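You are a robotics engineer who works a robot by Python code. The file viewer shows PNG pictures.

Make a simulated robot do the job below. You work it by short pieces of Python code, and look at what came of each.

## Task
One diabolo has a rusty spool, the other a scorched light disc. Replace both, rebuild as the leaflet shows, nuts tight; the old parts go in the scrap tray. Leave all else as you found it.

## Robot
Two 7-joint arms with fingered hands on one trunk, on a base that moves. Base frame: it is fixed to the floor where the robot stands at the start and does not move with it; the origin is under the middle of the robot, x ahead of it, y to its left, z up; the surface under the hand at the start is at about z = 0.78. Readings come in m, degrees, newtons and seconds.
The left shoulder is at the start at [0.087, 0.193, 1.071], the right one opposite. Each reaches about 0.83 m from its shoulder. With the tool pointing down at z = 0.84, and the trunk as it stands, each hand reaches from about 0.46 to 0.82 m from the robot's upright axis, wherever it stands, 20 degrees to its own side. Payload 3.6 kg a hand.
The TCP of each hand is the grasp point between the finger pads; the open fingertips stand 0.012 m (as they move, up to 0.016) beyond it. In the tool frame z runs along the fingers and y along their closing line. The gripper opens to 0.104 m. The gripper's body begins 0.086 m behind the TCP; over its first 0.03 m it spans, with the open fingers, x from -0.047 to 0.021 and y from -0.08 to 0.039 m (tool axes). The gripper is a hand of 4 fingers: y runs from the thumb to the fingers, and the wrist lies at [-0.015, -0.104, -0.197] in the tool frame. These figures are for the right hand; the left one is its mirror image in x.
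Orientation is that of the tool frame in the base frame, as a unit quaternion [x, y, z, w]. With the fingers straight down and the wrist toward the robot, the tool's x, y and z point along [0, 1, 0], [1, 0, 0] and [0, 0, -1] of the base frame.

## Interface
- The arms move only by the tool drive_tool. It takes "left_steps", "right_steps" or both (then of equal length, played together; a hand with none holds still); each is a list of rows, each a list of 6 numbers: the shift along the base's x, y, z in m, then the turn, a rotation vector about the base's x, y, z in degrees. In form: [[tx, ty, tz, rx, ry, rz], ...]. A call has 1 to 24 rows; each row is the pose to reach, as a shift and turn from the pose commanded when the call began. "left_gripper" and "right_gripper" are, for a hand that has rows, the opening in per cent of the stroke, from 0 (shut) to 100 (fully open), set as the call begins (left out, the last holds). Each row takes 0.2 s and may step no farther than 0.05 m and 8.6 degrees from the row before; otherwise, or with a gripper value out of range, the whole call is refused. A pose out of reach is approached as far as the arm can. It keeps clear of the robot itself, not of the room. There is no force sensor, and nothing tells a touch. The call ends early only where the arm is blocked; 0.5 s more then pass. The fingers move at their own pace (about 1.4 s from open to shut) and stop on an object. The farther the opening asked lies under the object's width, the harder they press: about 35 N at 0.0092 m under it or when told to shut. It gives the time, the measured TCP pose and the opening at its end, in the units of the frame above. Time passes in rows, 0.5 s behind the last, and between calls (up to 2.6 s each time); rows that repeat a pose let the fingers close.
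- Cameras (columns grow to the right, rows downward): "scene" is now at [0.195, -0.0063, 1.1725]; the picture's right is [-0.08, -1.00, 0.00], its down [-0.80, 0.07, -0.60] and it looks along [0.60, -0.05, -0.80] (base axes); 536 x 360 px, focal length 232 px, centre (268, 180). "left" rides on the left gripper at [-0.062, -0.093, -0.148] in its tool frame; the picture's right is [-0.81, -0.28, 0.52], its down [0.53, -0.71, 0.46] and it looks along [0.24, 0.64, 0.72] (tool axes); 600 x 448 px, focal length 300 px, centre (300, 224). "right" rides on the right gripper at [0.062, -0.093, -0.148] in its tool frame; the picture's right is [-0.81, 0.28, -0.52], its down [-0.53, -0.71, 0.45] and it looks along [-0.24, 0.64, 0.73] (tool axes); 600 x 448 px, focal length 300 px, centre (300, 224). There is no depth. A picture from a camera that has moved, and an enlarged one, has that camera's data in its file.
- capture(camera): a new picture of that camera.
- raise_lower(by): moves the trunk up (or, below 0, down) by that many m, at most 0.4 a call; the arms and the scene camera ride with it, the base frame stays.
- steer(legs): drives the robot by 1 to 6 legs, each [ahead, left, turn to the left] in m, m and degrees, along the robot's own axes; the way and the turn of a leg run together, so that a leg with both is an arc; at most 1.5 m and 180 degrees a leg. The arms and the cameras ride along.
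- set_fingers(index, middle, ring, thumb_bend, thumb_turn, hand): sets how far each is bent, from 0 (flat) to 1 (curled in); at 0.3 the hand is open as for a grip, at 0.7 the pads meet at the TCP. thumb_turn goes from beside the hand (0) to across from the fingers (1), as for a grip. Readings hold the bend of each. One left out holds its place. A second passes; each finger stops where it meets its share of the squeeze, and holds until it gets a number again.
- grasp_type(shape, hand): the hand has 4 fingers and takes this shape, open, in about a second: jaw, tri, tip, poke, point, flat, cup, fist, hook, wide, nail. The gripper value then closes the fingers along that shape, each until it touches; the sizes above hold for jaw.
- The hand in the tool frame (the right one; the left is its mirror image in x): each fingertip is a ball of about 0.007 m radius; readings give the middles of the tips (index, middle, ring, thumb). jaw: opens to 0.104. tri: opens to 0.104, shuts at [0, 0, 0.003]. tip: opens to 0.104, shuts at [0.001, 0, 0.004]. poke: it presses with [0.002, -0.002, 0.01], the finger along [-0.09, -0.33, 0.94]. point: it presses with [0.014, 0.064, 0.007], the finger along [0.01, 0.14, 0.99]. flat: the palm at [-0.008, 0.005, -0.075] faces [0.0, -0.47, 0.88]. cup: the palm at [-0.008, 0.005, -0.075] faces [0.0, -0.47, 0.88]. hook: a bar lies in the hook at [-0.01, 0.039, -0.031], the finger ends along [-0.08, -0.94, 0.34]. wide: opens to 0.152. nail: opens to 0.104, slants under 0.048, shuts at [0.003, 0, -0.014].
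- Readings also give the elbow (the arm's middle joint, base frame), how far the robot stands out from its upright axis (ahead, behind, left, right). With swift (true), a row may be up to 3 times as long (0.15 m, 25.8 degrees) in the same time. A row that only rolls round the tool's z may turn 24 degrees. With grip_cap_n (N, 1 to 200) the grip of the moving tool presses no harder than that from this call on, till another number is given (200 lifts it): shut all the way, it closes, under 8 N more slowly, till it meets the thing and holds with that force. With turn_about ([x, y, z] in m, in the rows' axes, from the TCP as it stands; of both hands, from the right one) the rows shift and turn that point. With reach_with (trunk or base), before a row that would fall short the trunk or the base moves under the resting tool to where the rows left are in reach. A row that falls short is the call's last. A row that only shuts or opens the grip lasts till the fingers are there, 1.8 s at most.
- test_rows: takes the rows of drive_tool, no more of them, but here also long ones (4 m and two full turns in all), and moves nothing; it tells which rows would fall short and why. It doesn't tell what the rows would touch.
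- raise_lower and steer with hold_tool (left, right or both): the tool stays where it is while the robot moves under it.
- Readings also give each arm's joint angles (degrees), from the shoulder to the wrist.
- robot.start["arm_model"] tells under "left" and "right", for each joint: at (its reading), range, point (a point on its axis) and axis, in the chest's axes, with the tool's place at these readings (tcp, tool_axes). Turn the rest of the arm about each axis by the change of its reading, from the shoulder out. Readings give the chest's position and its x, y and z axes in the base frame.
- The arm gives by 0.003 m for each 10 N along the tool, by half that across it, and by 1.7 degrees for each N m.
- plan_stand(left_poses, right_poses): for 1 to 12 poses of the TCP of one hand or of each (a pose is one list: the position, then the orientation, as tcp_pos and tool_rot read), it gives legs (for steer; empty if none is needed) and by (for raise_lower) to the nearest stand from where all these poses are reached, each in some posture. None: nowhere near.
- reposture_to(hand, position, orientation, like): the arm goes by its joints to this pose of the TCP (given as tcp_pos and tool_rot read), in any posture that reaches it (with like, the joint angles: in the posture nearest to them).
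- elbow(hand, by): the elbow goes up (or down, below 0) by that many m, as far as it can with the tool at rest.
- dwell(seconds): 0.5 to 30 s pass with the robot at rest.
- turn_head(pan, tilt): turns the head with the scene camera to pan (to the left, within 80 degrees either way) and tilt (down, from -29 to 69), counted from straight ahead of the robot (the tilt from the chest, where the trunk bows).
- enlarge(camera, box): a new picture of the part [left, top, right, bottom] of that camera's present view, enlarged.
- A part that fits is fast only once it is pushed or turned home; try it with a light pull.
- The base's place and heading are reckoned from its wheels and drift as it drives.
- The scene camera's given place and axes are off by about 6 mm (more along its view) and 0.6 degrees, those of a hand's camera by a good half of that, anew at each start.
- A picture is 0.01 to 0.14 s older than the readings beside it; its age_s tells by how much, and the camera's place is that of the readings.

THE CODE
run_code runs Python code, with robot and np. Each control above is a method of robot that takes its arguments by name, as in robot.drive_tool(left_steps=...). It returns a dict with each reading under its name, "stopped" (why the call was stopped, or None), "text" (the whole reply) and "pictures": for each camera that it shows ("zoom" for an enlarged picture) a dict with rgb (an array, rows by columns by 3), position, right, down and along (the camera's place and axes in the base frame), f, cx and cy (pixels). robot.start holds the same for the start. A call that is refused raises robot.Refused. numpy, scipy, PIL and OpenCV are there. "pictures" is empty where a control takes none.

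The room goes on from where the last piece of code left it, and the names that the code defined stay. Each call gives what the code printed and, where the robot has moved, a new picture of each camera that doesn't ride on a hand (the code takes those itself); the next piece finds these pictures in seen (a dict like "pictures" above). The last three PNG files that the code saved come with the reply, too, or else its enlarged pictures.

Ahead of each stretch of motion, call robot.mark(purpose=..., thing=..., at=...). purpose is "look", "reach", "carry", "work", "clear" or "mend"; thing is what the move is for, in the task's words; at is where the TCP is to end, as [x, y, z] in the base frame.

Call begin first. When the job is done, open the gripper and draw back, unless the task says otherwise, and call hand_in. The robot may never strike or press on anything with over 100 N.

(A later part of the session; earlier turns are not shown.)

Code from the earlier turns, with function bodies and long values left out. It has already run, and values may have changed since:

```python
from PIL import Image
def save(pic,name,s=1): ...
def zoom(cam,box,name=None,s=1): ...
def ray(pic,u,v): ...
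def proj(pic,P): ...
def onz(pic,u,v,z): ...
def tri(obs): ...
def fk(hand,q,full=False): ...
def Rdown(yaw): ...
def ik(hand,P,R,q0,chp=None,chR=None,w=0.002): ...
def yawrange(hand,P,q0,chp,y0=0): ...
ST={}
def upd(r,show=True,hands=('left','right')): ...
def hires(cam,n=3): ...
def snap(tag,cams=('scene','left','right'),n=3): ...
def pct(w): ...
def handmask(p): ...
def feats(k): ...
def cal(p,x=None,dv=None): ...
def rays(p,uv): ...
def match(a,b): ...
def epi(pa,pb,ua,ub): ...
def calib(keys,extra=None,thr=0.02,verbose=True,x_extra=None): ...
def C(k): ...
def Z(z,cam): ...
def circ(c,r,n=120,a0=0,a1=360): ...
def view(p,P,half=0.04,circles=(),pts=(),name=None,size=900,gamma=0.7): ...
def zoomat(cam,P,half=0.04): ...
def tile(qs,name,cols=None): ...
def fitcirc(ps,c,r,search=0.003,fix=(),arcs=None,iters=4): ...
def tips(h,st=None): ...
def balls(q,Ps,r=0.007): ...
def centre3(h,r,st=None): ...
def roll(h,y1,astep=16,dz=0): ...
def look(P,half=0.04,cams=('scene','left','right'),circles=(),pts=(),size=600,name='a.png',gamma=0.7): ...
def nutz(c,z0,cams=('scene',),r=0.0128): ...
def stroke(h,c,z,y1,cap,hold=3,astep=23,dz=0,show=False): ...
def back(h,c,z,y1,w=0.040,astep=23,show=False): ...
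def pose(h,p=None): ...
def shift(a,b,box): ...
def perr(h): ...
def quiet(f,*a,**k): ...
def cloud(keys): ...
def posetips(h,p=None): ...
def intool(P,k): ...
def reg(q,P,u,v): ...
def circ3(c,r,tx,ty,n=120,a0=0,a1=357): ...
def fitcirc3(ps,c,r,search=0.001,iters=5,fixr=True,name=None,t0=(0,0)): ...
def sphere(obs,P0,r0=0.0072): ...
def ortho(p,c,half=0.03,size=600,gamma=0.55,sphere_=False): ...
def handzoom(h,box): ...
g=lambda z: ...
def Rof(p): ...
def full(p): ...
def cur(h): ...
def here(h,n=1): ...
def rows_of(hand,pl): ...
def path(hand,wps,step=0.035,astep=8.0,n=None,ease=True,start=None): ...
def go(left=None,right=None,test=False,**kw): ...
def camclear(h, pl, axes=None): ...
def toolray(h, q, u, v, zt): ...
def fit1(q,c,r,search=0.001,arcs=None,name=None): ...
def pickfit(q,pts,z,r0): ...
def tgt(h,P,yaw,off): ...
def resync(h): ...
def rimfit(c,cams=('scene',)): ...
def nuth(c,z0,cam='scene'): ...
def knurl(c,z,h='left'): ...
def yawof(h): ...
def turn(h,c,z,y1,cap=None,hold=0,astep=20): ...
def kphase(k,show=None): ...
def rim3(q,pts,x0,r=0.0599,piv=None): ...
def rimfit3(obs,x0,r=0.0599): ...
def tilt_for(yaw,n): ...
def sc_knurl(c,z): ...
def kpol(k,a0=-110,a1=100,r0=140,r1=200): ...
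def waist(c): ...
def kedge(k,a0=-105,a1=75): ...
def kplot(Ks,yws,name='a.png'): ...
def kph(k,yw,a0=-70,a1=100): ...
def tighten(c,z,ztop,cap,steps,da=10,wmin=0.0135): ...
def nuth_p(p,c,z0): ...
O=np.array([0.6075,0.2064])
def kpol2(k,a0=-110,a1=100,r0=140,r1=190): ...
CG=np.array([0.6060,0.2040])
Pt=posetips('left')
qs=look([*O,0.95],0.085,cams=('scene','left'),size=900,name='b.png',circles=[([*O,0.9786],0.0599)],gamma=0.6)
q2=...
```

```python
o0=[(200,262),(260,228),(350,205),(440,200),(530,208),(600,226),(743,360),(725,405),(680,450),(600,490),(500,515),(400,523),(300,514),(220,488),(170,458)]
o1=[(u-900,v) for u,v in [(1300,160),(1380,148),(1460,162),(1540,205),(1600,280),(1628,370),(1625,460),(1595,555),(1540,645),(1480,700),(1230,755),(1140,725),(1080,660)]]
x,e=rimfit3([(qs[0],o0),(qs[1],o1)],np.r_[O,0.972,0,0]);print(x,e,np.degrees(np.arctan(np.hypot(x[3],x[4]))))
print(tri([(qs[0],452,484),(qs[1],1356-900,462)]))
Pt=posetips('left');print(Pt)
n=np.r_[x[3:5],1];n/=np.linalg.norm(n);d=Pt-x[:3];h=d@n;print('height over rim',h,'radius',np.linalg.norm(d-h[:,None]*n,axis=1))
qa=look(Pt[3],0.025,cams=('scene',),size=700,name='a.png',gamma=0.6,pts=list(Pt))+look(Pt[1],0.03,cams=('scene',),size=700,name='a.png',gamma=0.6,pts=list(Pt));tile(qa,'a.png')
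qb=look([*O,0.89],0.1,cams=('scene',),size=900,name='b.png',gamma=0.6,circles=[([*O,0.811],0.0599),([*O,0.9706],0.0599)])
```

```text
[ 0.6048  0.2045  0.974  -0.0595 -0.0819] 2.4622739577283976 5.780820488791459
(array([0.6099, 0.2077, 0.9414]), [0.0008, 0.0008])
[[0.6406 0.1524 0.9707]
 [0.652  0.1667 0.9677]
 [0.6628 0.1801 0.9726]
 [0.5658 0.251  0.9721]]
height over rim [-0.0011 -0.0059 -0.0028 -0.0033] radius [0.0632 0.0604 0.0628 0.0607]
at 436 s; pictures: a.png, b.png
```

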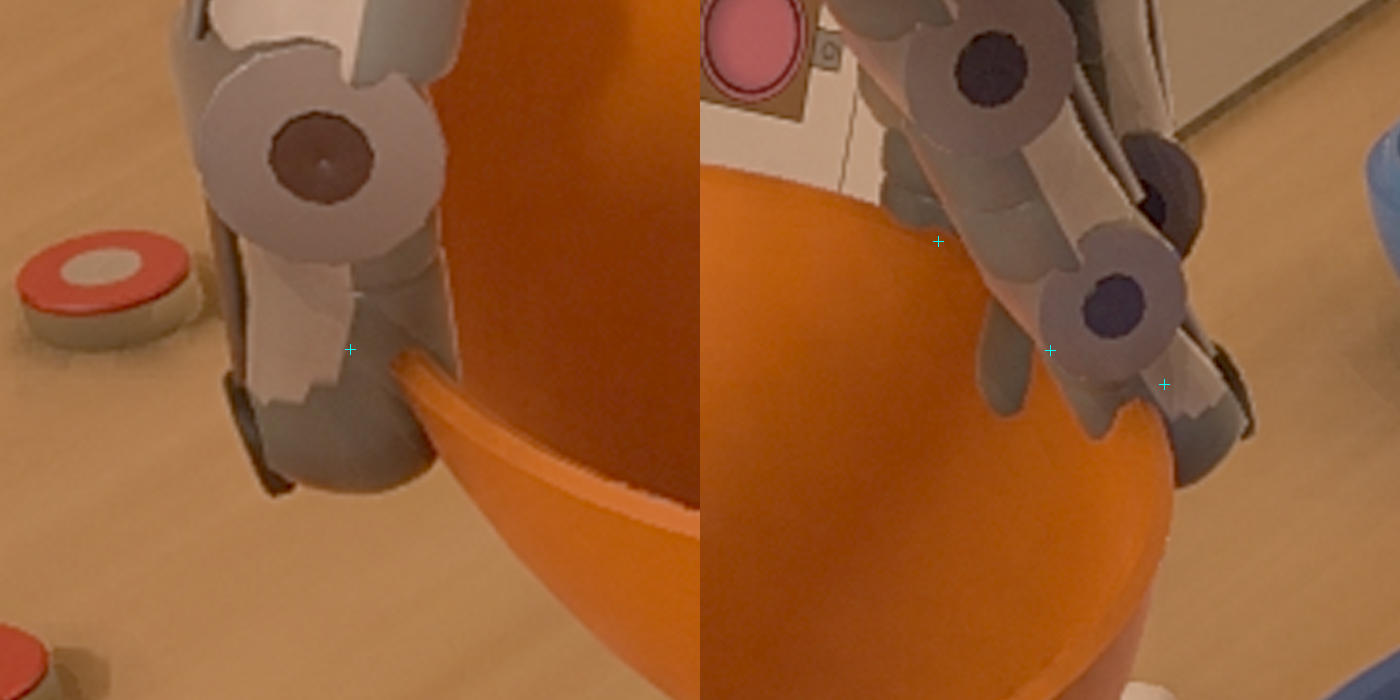

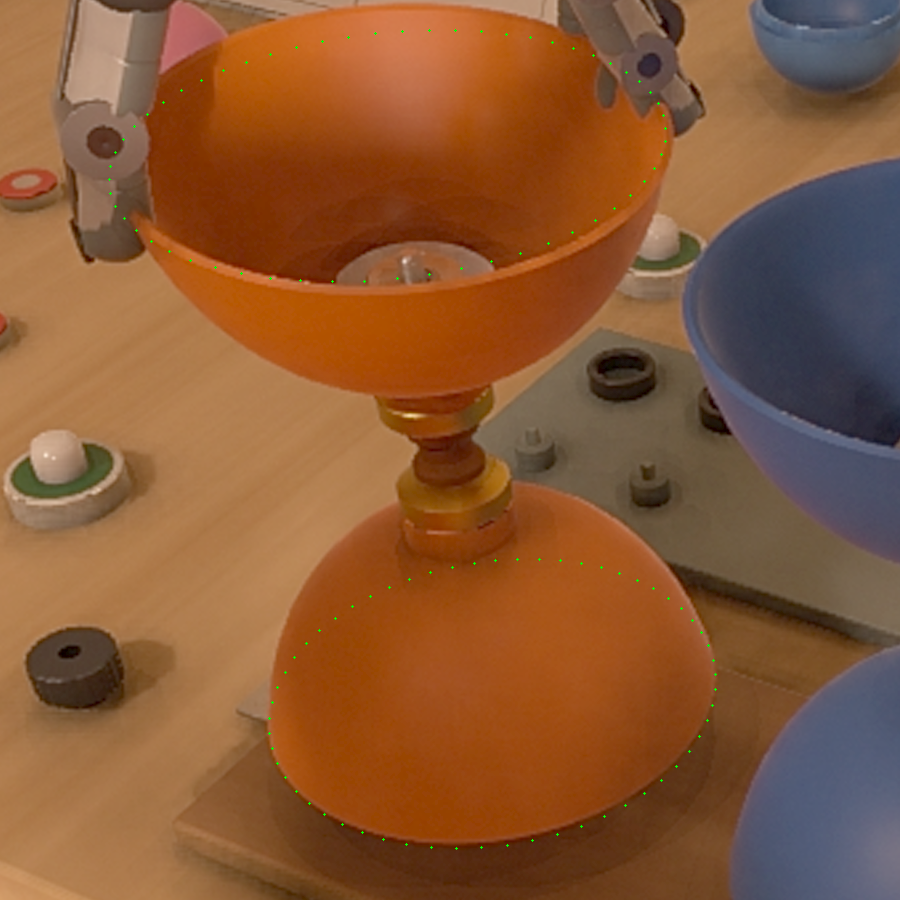

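```python
def fitc3(ps,c,r,t0,search=0.001,name=None):
    return fitcirc3(ps,c,r,search=search,t0=t0,name=name,iters=6)
qs=look([*O,0.96],0.075,cams=('scene','left'),size=900,name='b.png',gamma=0.8)
for s in(1,-1):
    print(fitcirc3(qs,x[:3],0.0599,search=0.003,t0=(s*0.06,s*0.08),iters=7,name='a%d.png'%s))
ql=look([*O,0.94],0.025,cams=('left',),size=700,name='c.png',gamma=0.6)
P,R=pose('left');print(P,R[:,0])
```

```text
(array([0.6054, 0.204 , 0.9749]), array([5.1, 0.3]), np.float64(0.0599), 0.25)
(array([0.6042, 0.2046, 0.9751]), array([ 3.5, -2.6]), np.float64(0.0599), 0.16)
[0.6059 0.2048 0.9722] [0.7652 0.6438 0.0028]
at 436 s; pictures: a1.png, a-1.png, c.png
```

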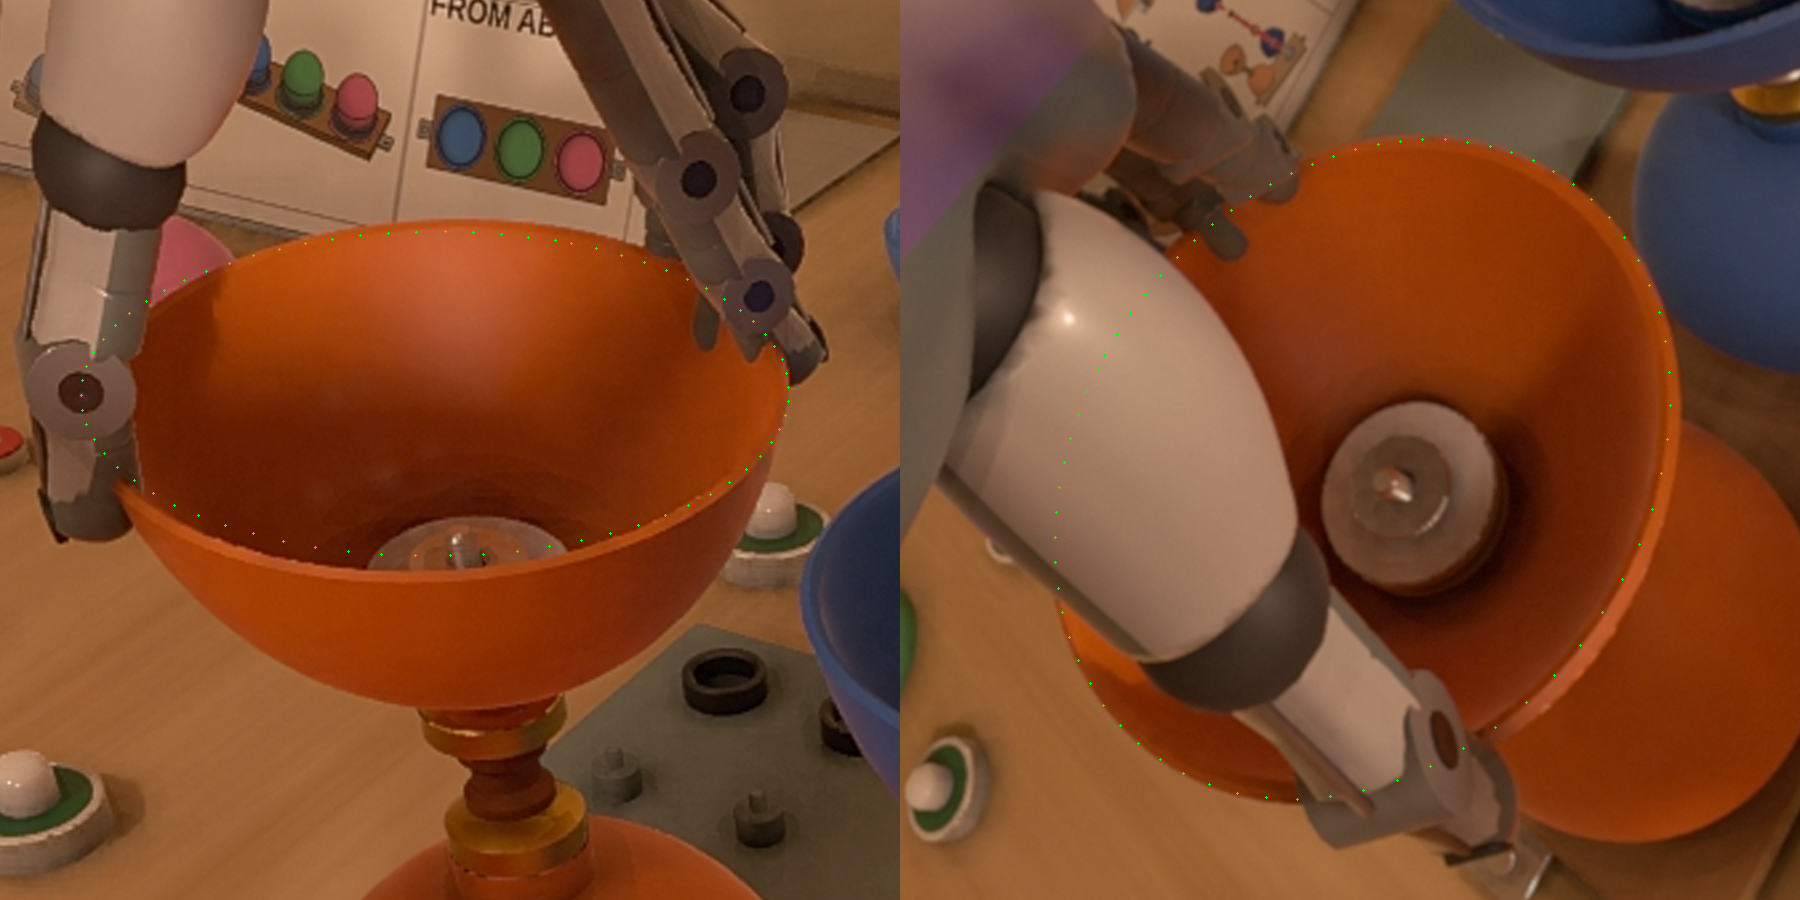

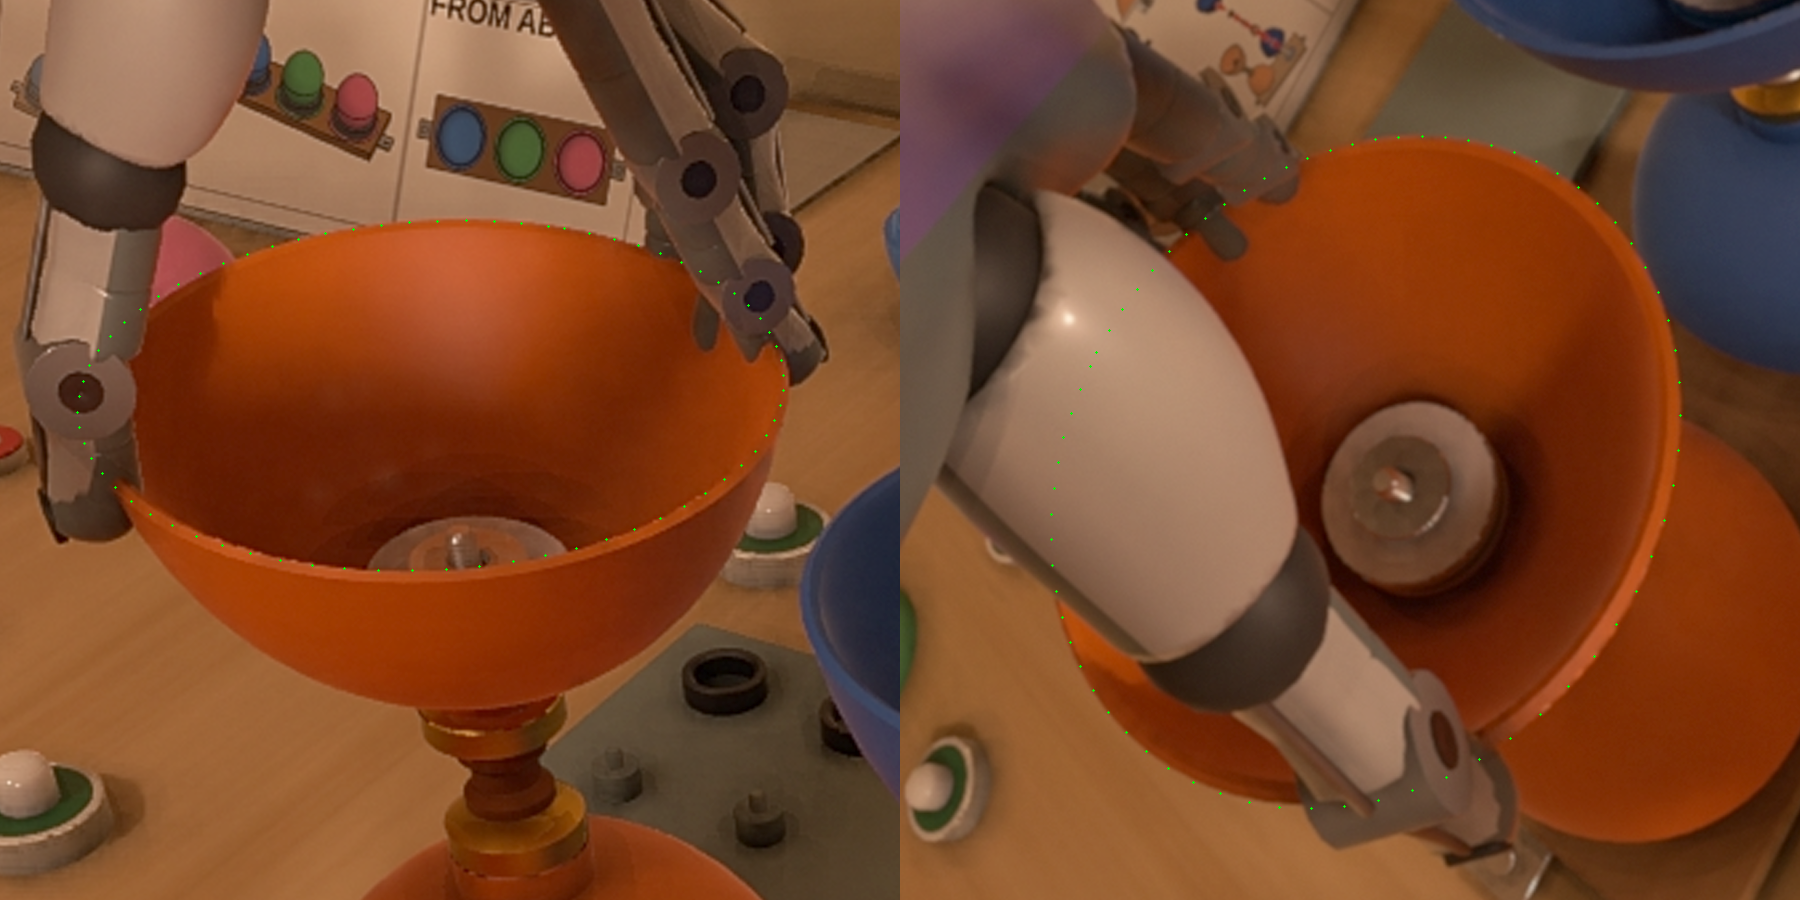

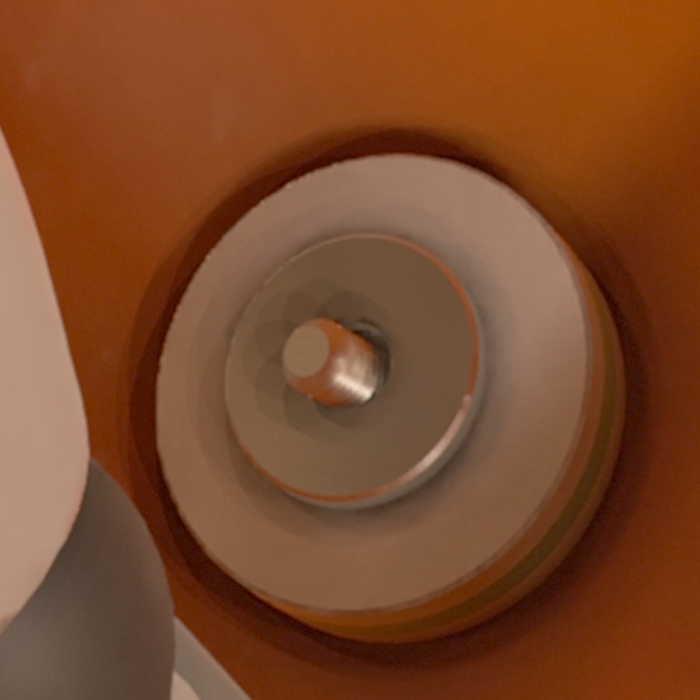

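```python
robot.mark(purpose='mend',thing='upper cup of the orange diabolo',at=[*map(float,CG),0.9645])
quiet(go,left=[np.r_[CG,0.9685,-50]],show=False)
quiet(go,left=[np.r_[CG,z,-50] for z in(0.967,0.966,0.9645)],lg=0.130/0.152*100,show=False)
print(ST['t'],ST['left_tcp_pos'],ST['left_gripper_width'],ST['left_fingertips'],perr('left'))
qs=look([*O,0.96],0.085,cams=('scene','left'),size=900,name='b.png',circles=[([*O,0.9706],0.0599)],gamma=0.6)
print(fitcirc(qs,[*O,0.9706],0.0599,search=0.002,fix=(2,3)))
```

```text
437.9 [0.6064, 0.2035, 0.9649] 0.1303 [[-0.0063, 0.073, -0.0068], [0.0119, 0.0697, -0.0029], [0.0284, 0.0669, -0.005], [-0.0021, -0.0726, -0.0059]] (array([-0.3,  0.9, -0.4]), array([ 0.0035,  0.0032, -1.    ]))
(array([0.6076, 0.2074, 0.9706, 0.0599]), np.float64(0.2875739961351763))
at 438 s; pictures: scene, b.png
```

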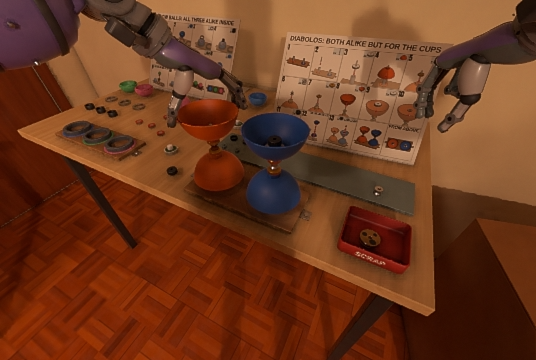

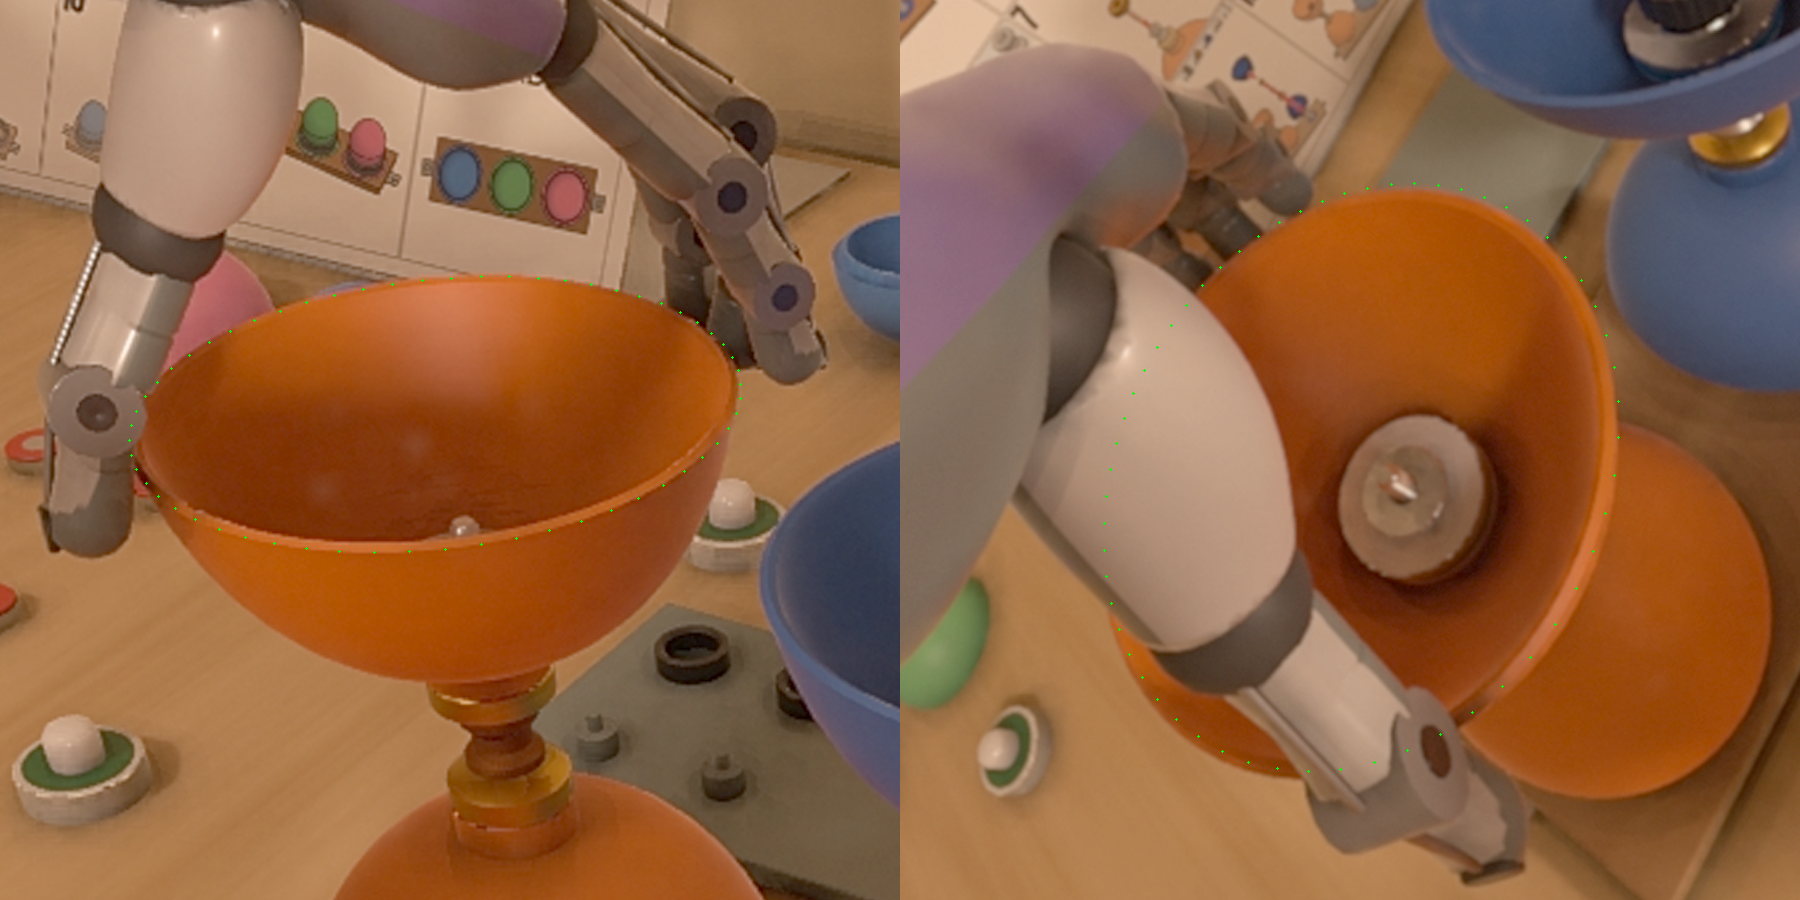

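```python
CG=np.array([0.6044,0.2027])
robot.mark(purpose='mend',thing='upper cup of the orange diabolo',at=[*map(float,CG),0.958])
quiet(go,left=[np.r_[CG,z,-50] for z in(0.962,0.958)],lg=0.135/0.152*100,show=False)
quiet(go,left=[np.r_[CG,0.958,-50]]*3,lg=0.113/0.152*100,cap=4,show=False)
def cupstate(zr,name='b.png',c=None):
    c=O if c is None else c
    print(ST['t'],ST['left_tcp_pos'],ST['left_gripper_width'],ST['left_fingertips'],perr('left')[0])
    qs=look([*c,zr-0.01],0.085,cams=('scene','left'),size=900,name=name,circles=[([*c,zr],0.0599)],gamma=0.6)
    return qs
qs=cupstate(0.9706)
```

```text
440.4 [0.6043, 0.2022, 0.9597] 0.1217 [[-0.0055, 0.0668, -0.0015], [0.011, 0.0664, 0.0007], [0.028, 0.0628, -0.0021], [0.0002, -0.0682, -0.0028]] [-0.3  0.8  0.4]
at 440 s; pictures: scene, b.png
```

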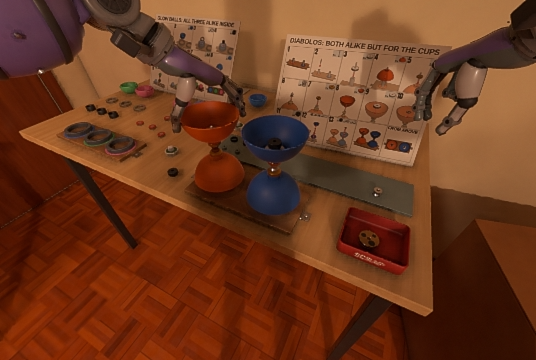

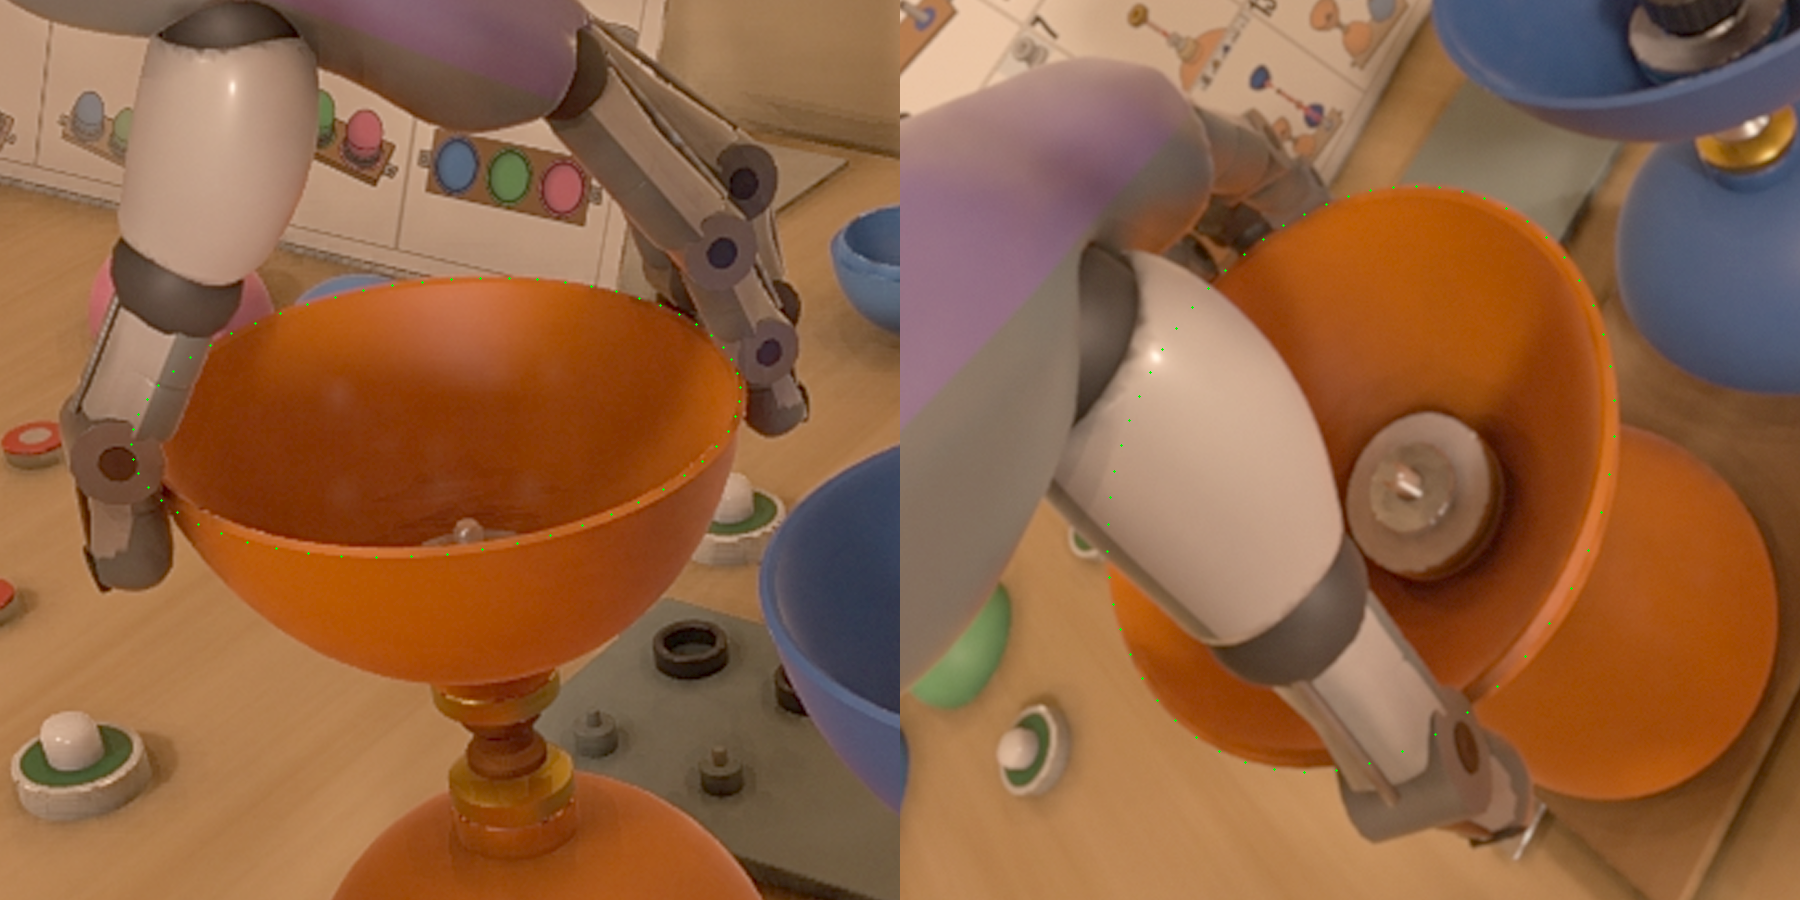

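```python
robot.mark(purpose='carry',thing='upper cup of the orange diabolo',at=[0.60,0.385,1.025])
quiet(go,left=[np.r_[CG,z,-50] for z in(0.9595,0.962,0.965)],show=False)
qs=cupstate(0.9776)
q2=look([*O,0.94],0.025,cams=('left',),size=700,name='a.png',gamma=0.6)+look([*O,0.90],0.03,cams=('scene',),size=700,name='a.png',gamma=0.6);tile(q2,'a.png')
```

```text
441.5 [0.6045, 0.2018, 0.9663] 0.1212 [[-0.0054, 0.0661, -0.0019], [0.0114, 0.0648, -0.0009], [0.027, 0.0623, -0.0006], [0.0003, -0.0655, -0.0031]] [ 0.6 -0.2  0. ]
at 442 s; pictures: scene, b.png, a.png
```

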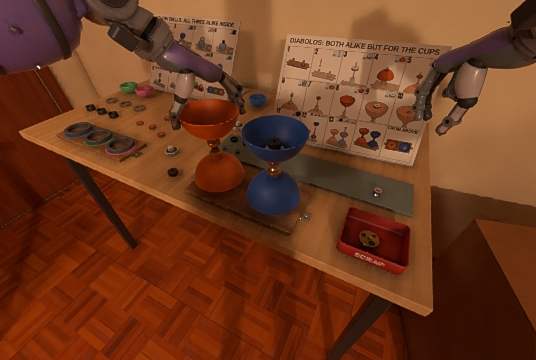

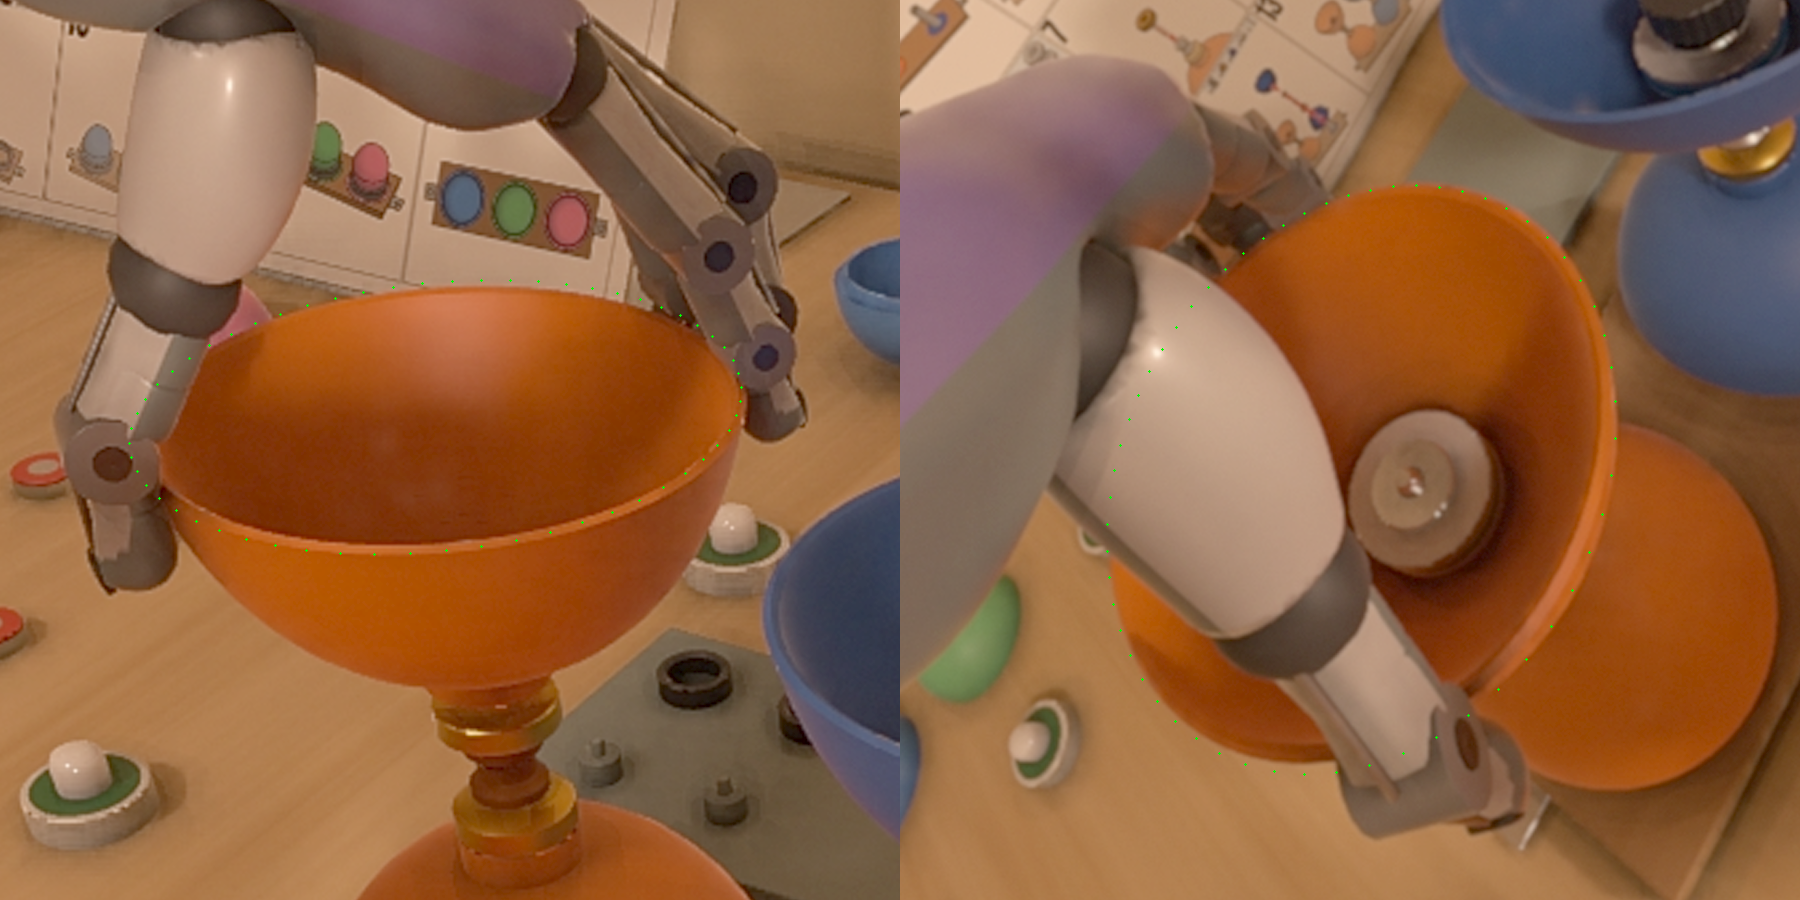

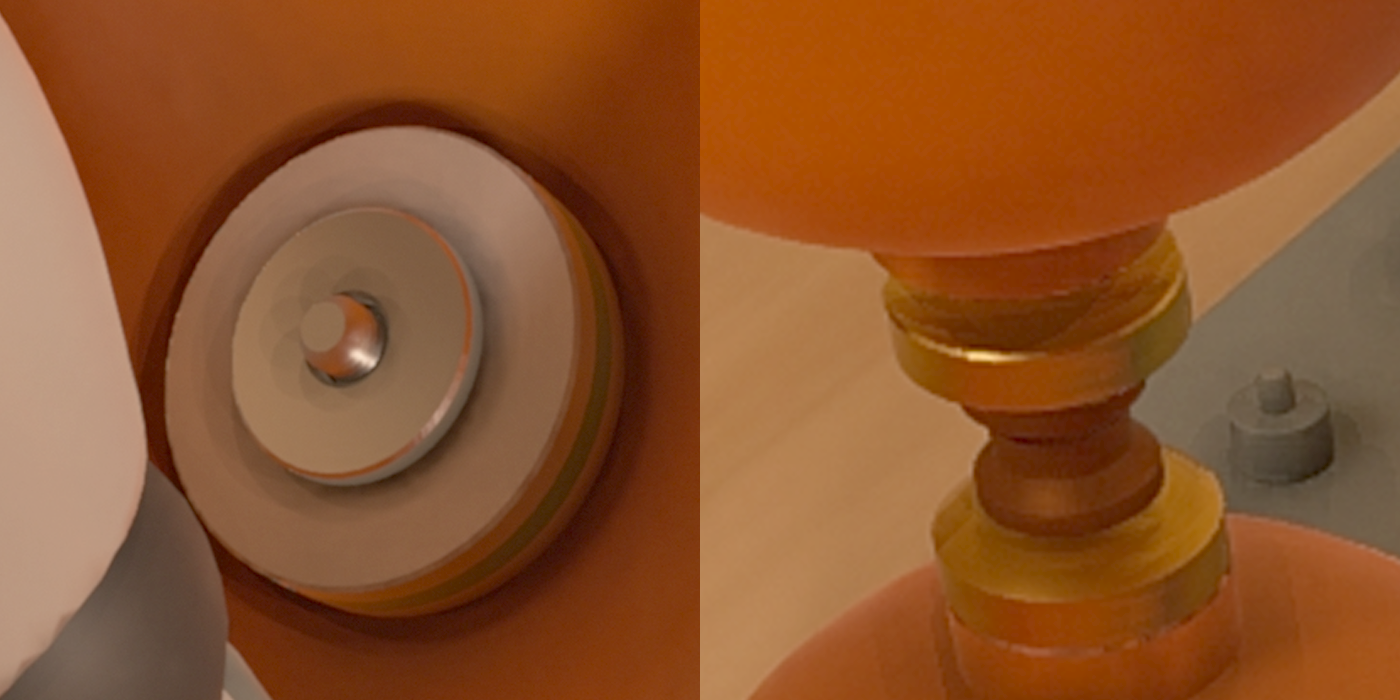

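```python
def inhand(box=(260,215,440,349)):
    return robot.enlarge(camera='left',box=list(box))['pictures']['zoom']
H0=inhand()
quiet(go,left=[np.r_[CG,z,-50] for z in(0.968,0.973,0.978,0.983,0.987)],show=False)
H1=inhand();Image.fromarray(np.hstack([H0['rgb'],H1['rgb']])).save('a.png')
qs=cupstate(0.9993)
q2=look([*O,0.91],0.03,cams=('scene',),size=700,name='c.png',gamma=0.6)
```

```text
442.8 [0.6049, 0.2005, 0.9876] 0.1218 [[-0.0058, 0.0652, -0.0022], [0.0114, 0.0648, -0.0009], [0.027, 0.0623, -0.0006], [0.0002, -0.067, -0.0034]] [ 0.2 -0.7  0.6]
at 443 s; pictures: scene, a.png, b.png, c.png
```

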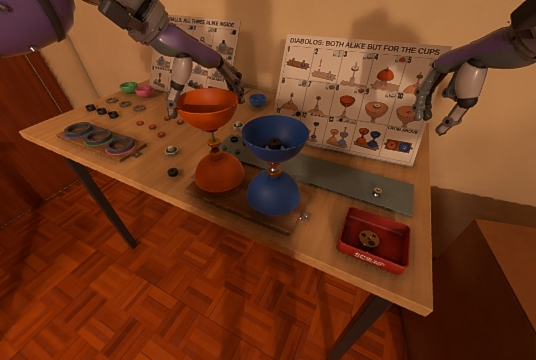

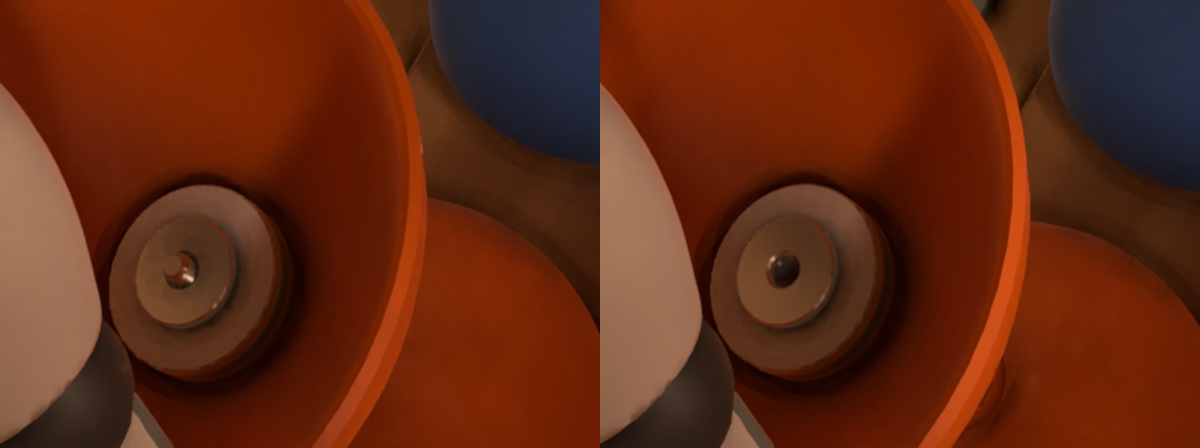

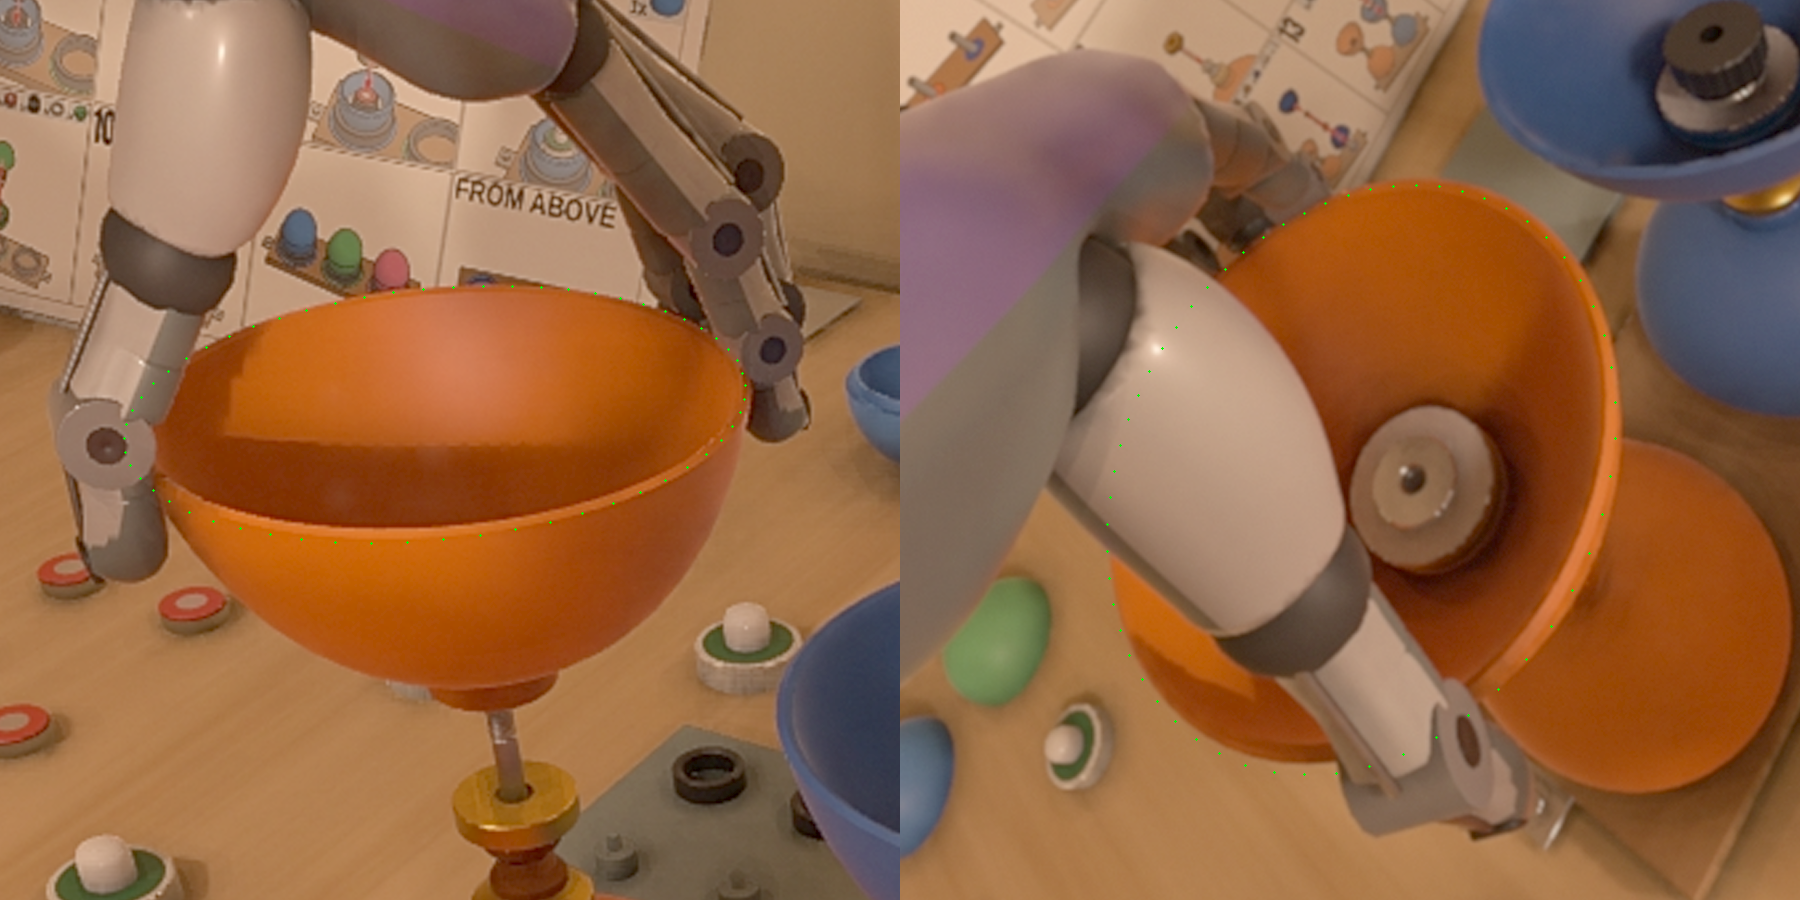

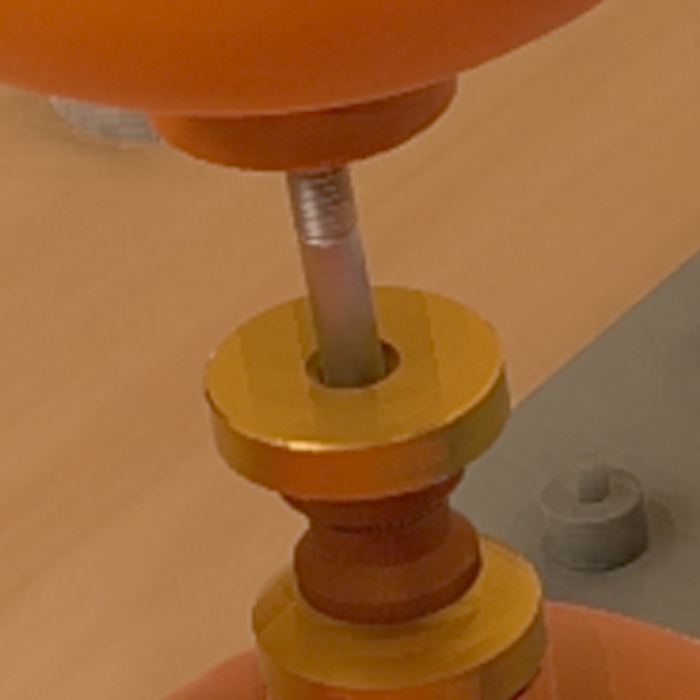

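```python
REF_cup=dict(qs=qs,q2=q2,cmd=cur('left'),H=H1,L=hires('left',2))
LH=(0.602,0.375,1.015)
pl=[np.r_[CG,z,-50] for z in(0.991,0.998,1.006)]+path('left',[((CG[0],CG[1]+0.006,1.014),-50),(LH,-50)],start=np.r_[CG,1.006,-50],step=0.02)
t=go(left=pl,test=True)
if 'every row' in t['text']:
    quiet(go,left=pl,show=False)
    print(ST['t'],ST['left_tcp_pos'],ST['left_gripper_width'],ST['left_fingertips'])
    H2=inhand();Image.fromarray(np.hstack([H1['rgb'],H2['rgb']])).save('a.png')
    qs=look([*O,0.91],0.04,cams=('scene','left'),size=900,name='b.png',gamma=0.6,pts=[[*O,z] for z in(0.88,0.89,0.90,0.9435)])
```

```text
every row is in reach
left fingertips at the last pose, as now bent (base frame): [[0.639, 0.32, 1.018], [0.652, 0.331, 1.017], [0.663, 0.343, 1.017], [0.56, 0.424, 1.019]]
445.8 [0.6028, 0.3741, 1.0151] 0.1222 [[-0.0058, 0.0652, -0.0022], [0.0107, 0.0651, -0.0005], [0.027, 0.0623, -0.0006], [0.0002, -0.067, -0.0034]]
at 446 s; pictures: scene, a.png, b.png
```

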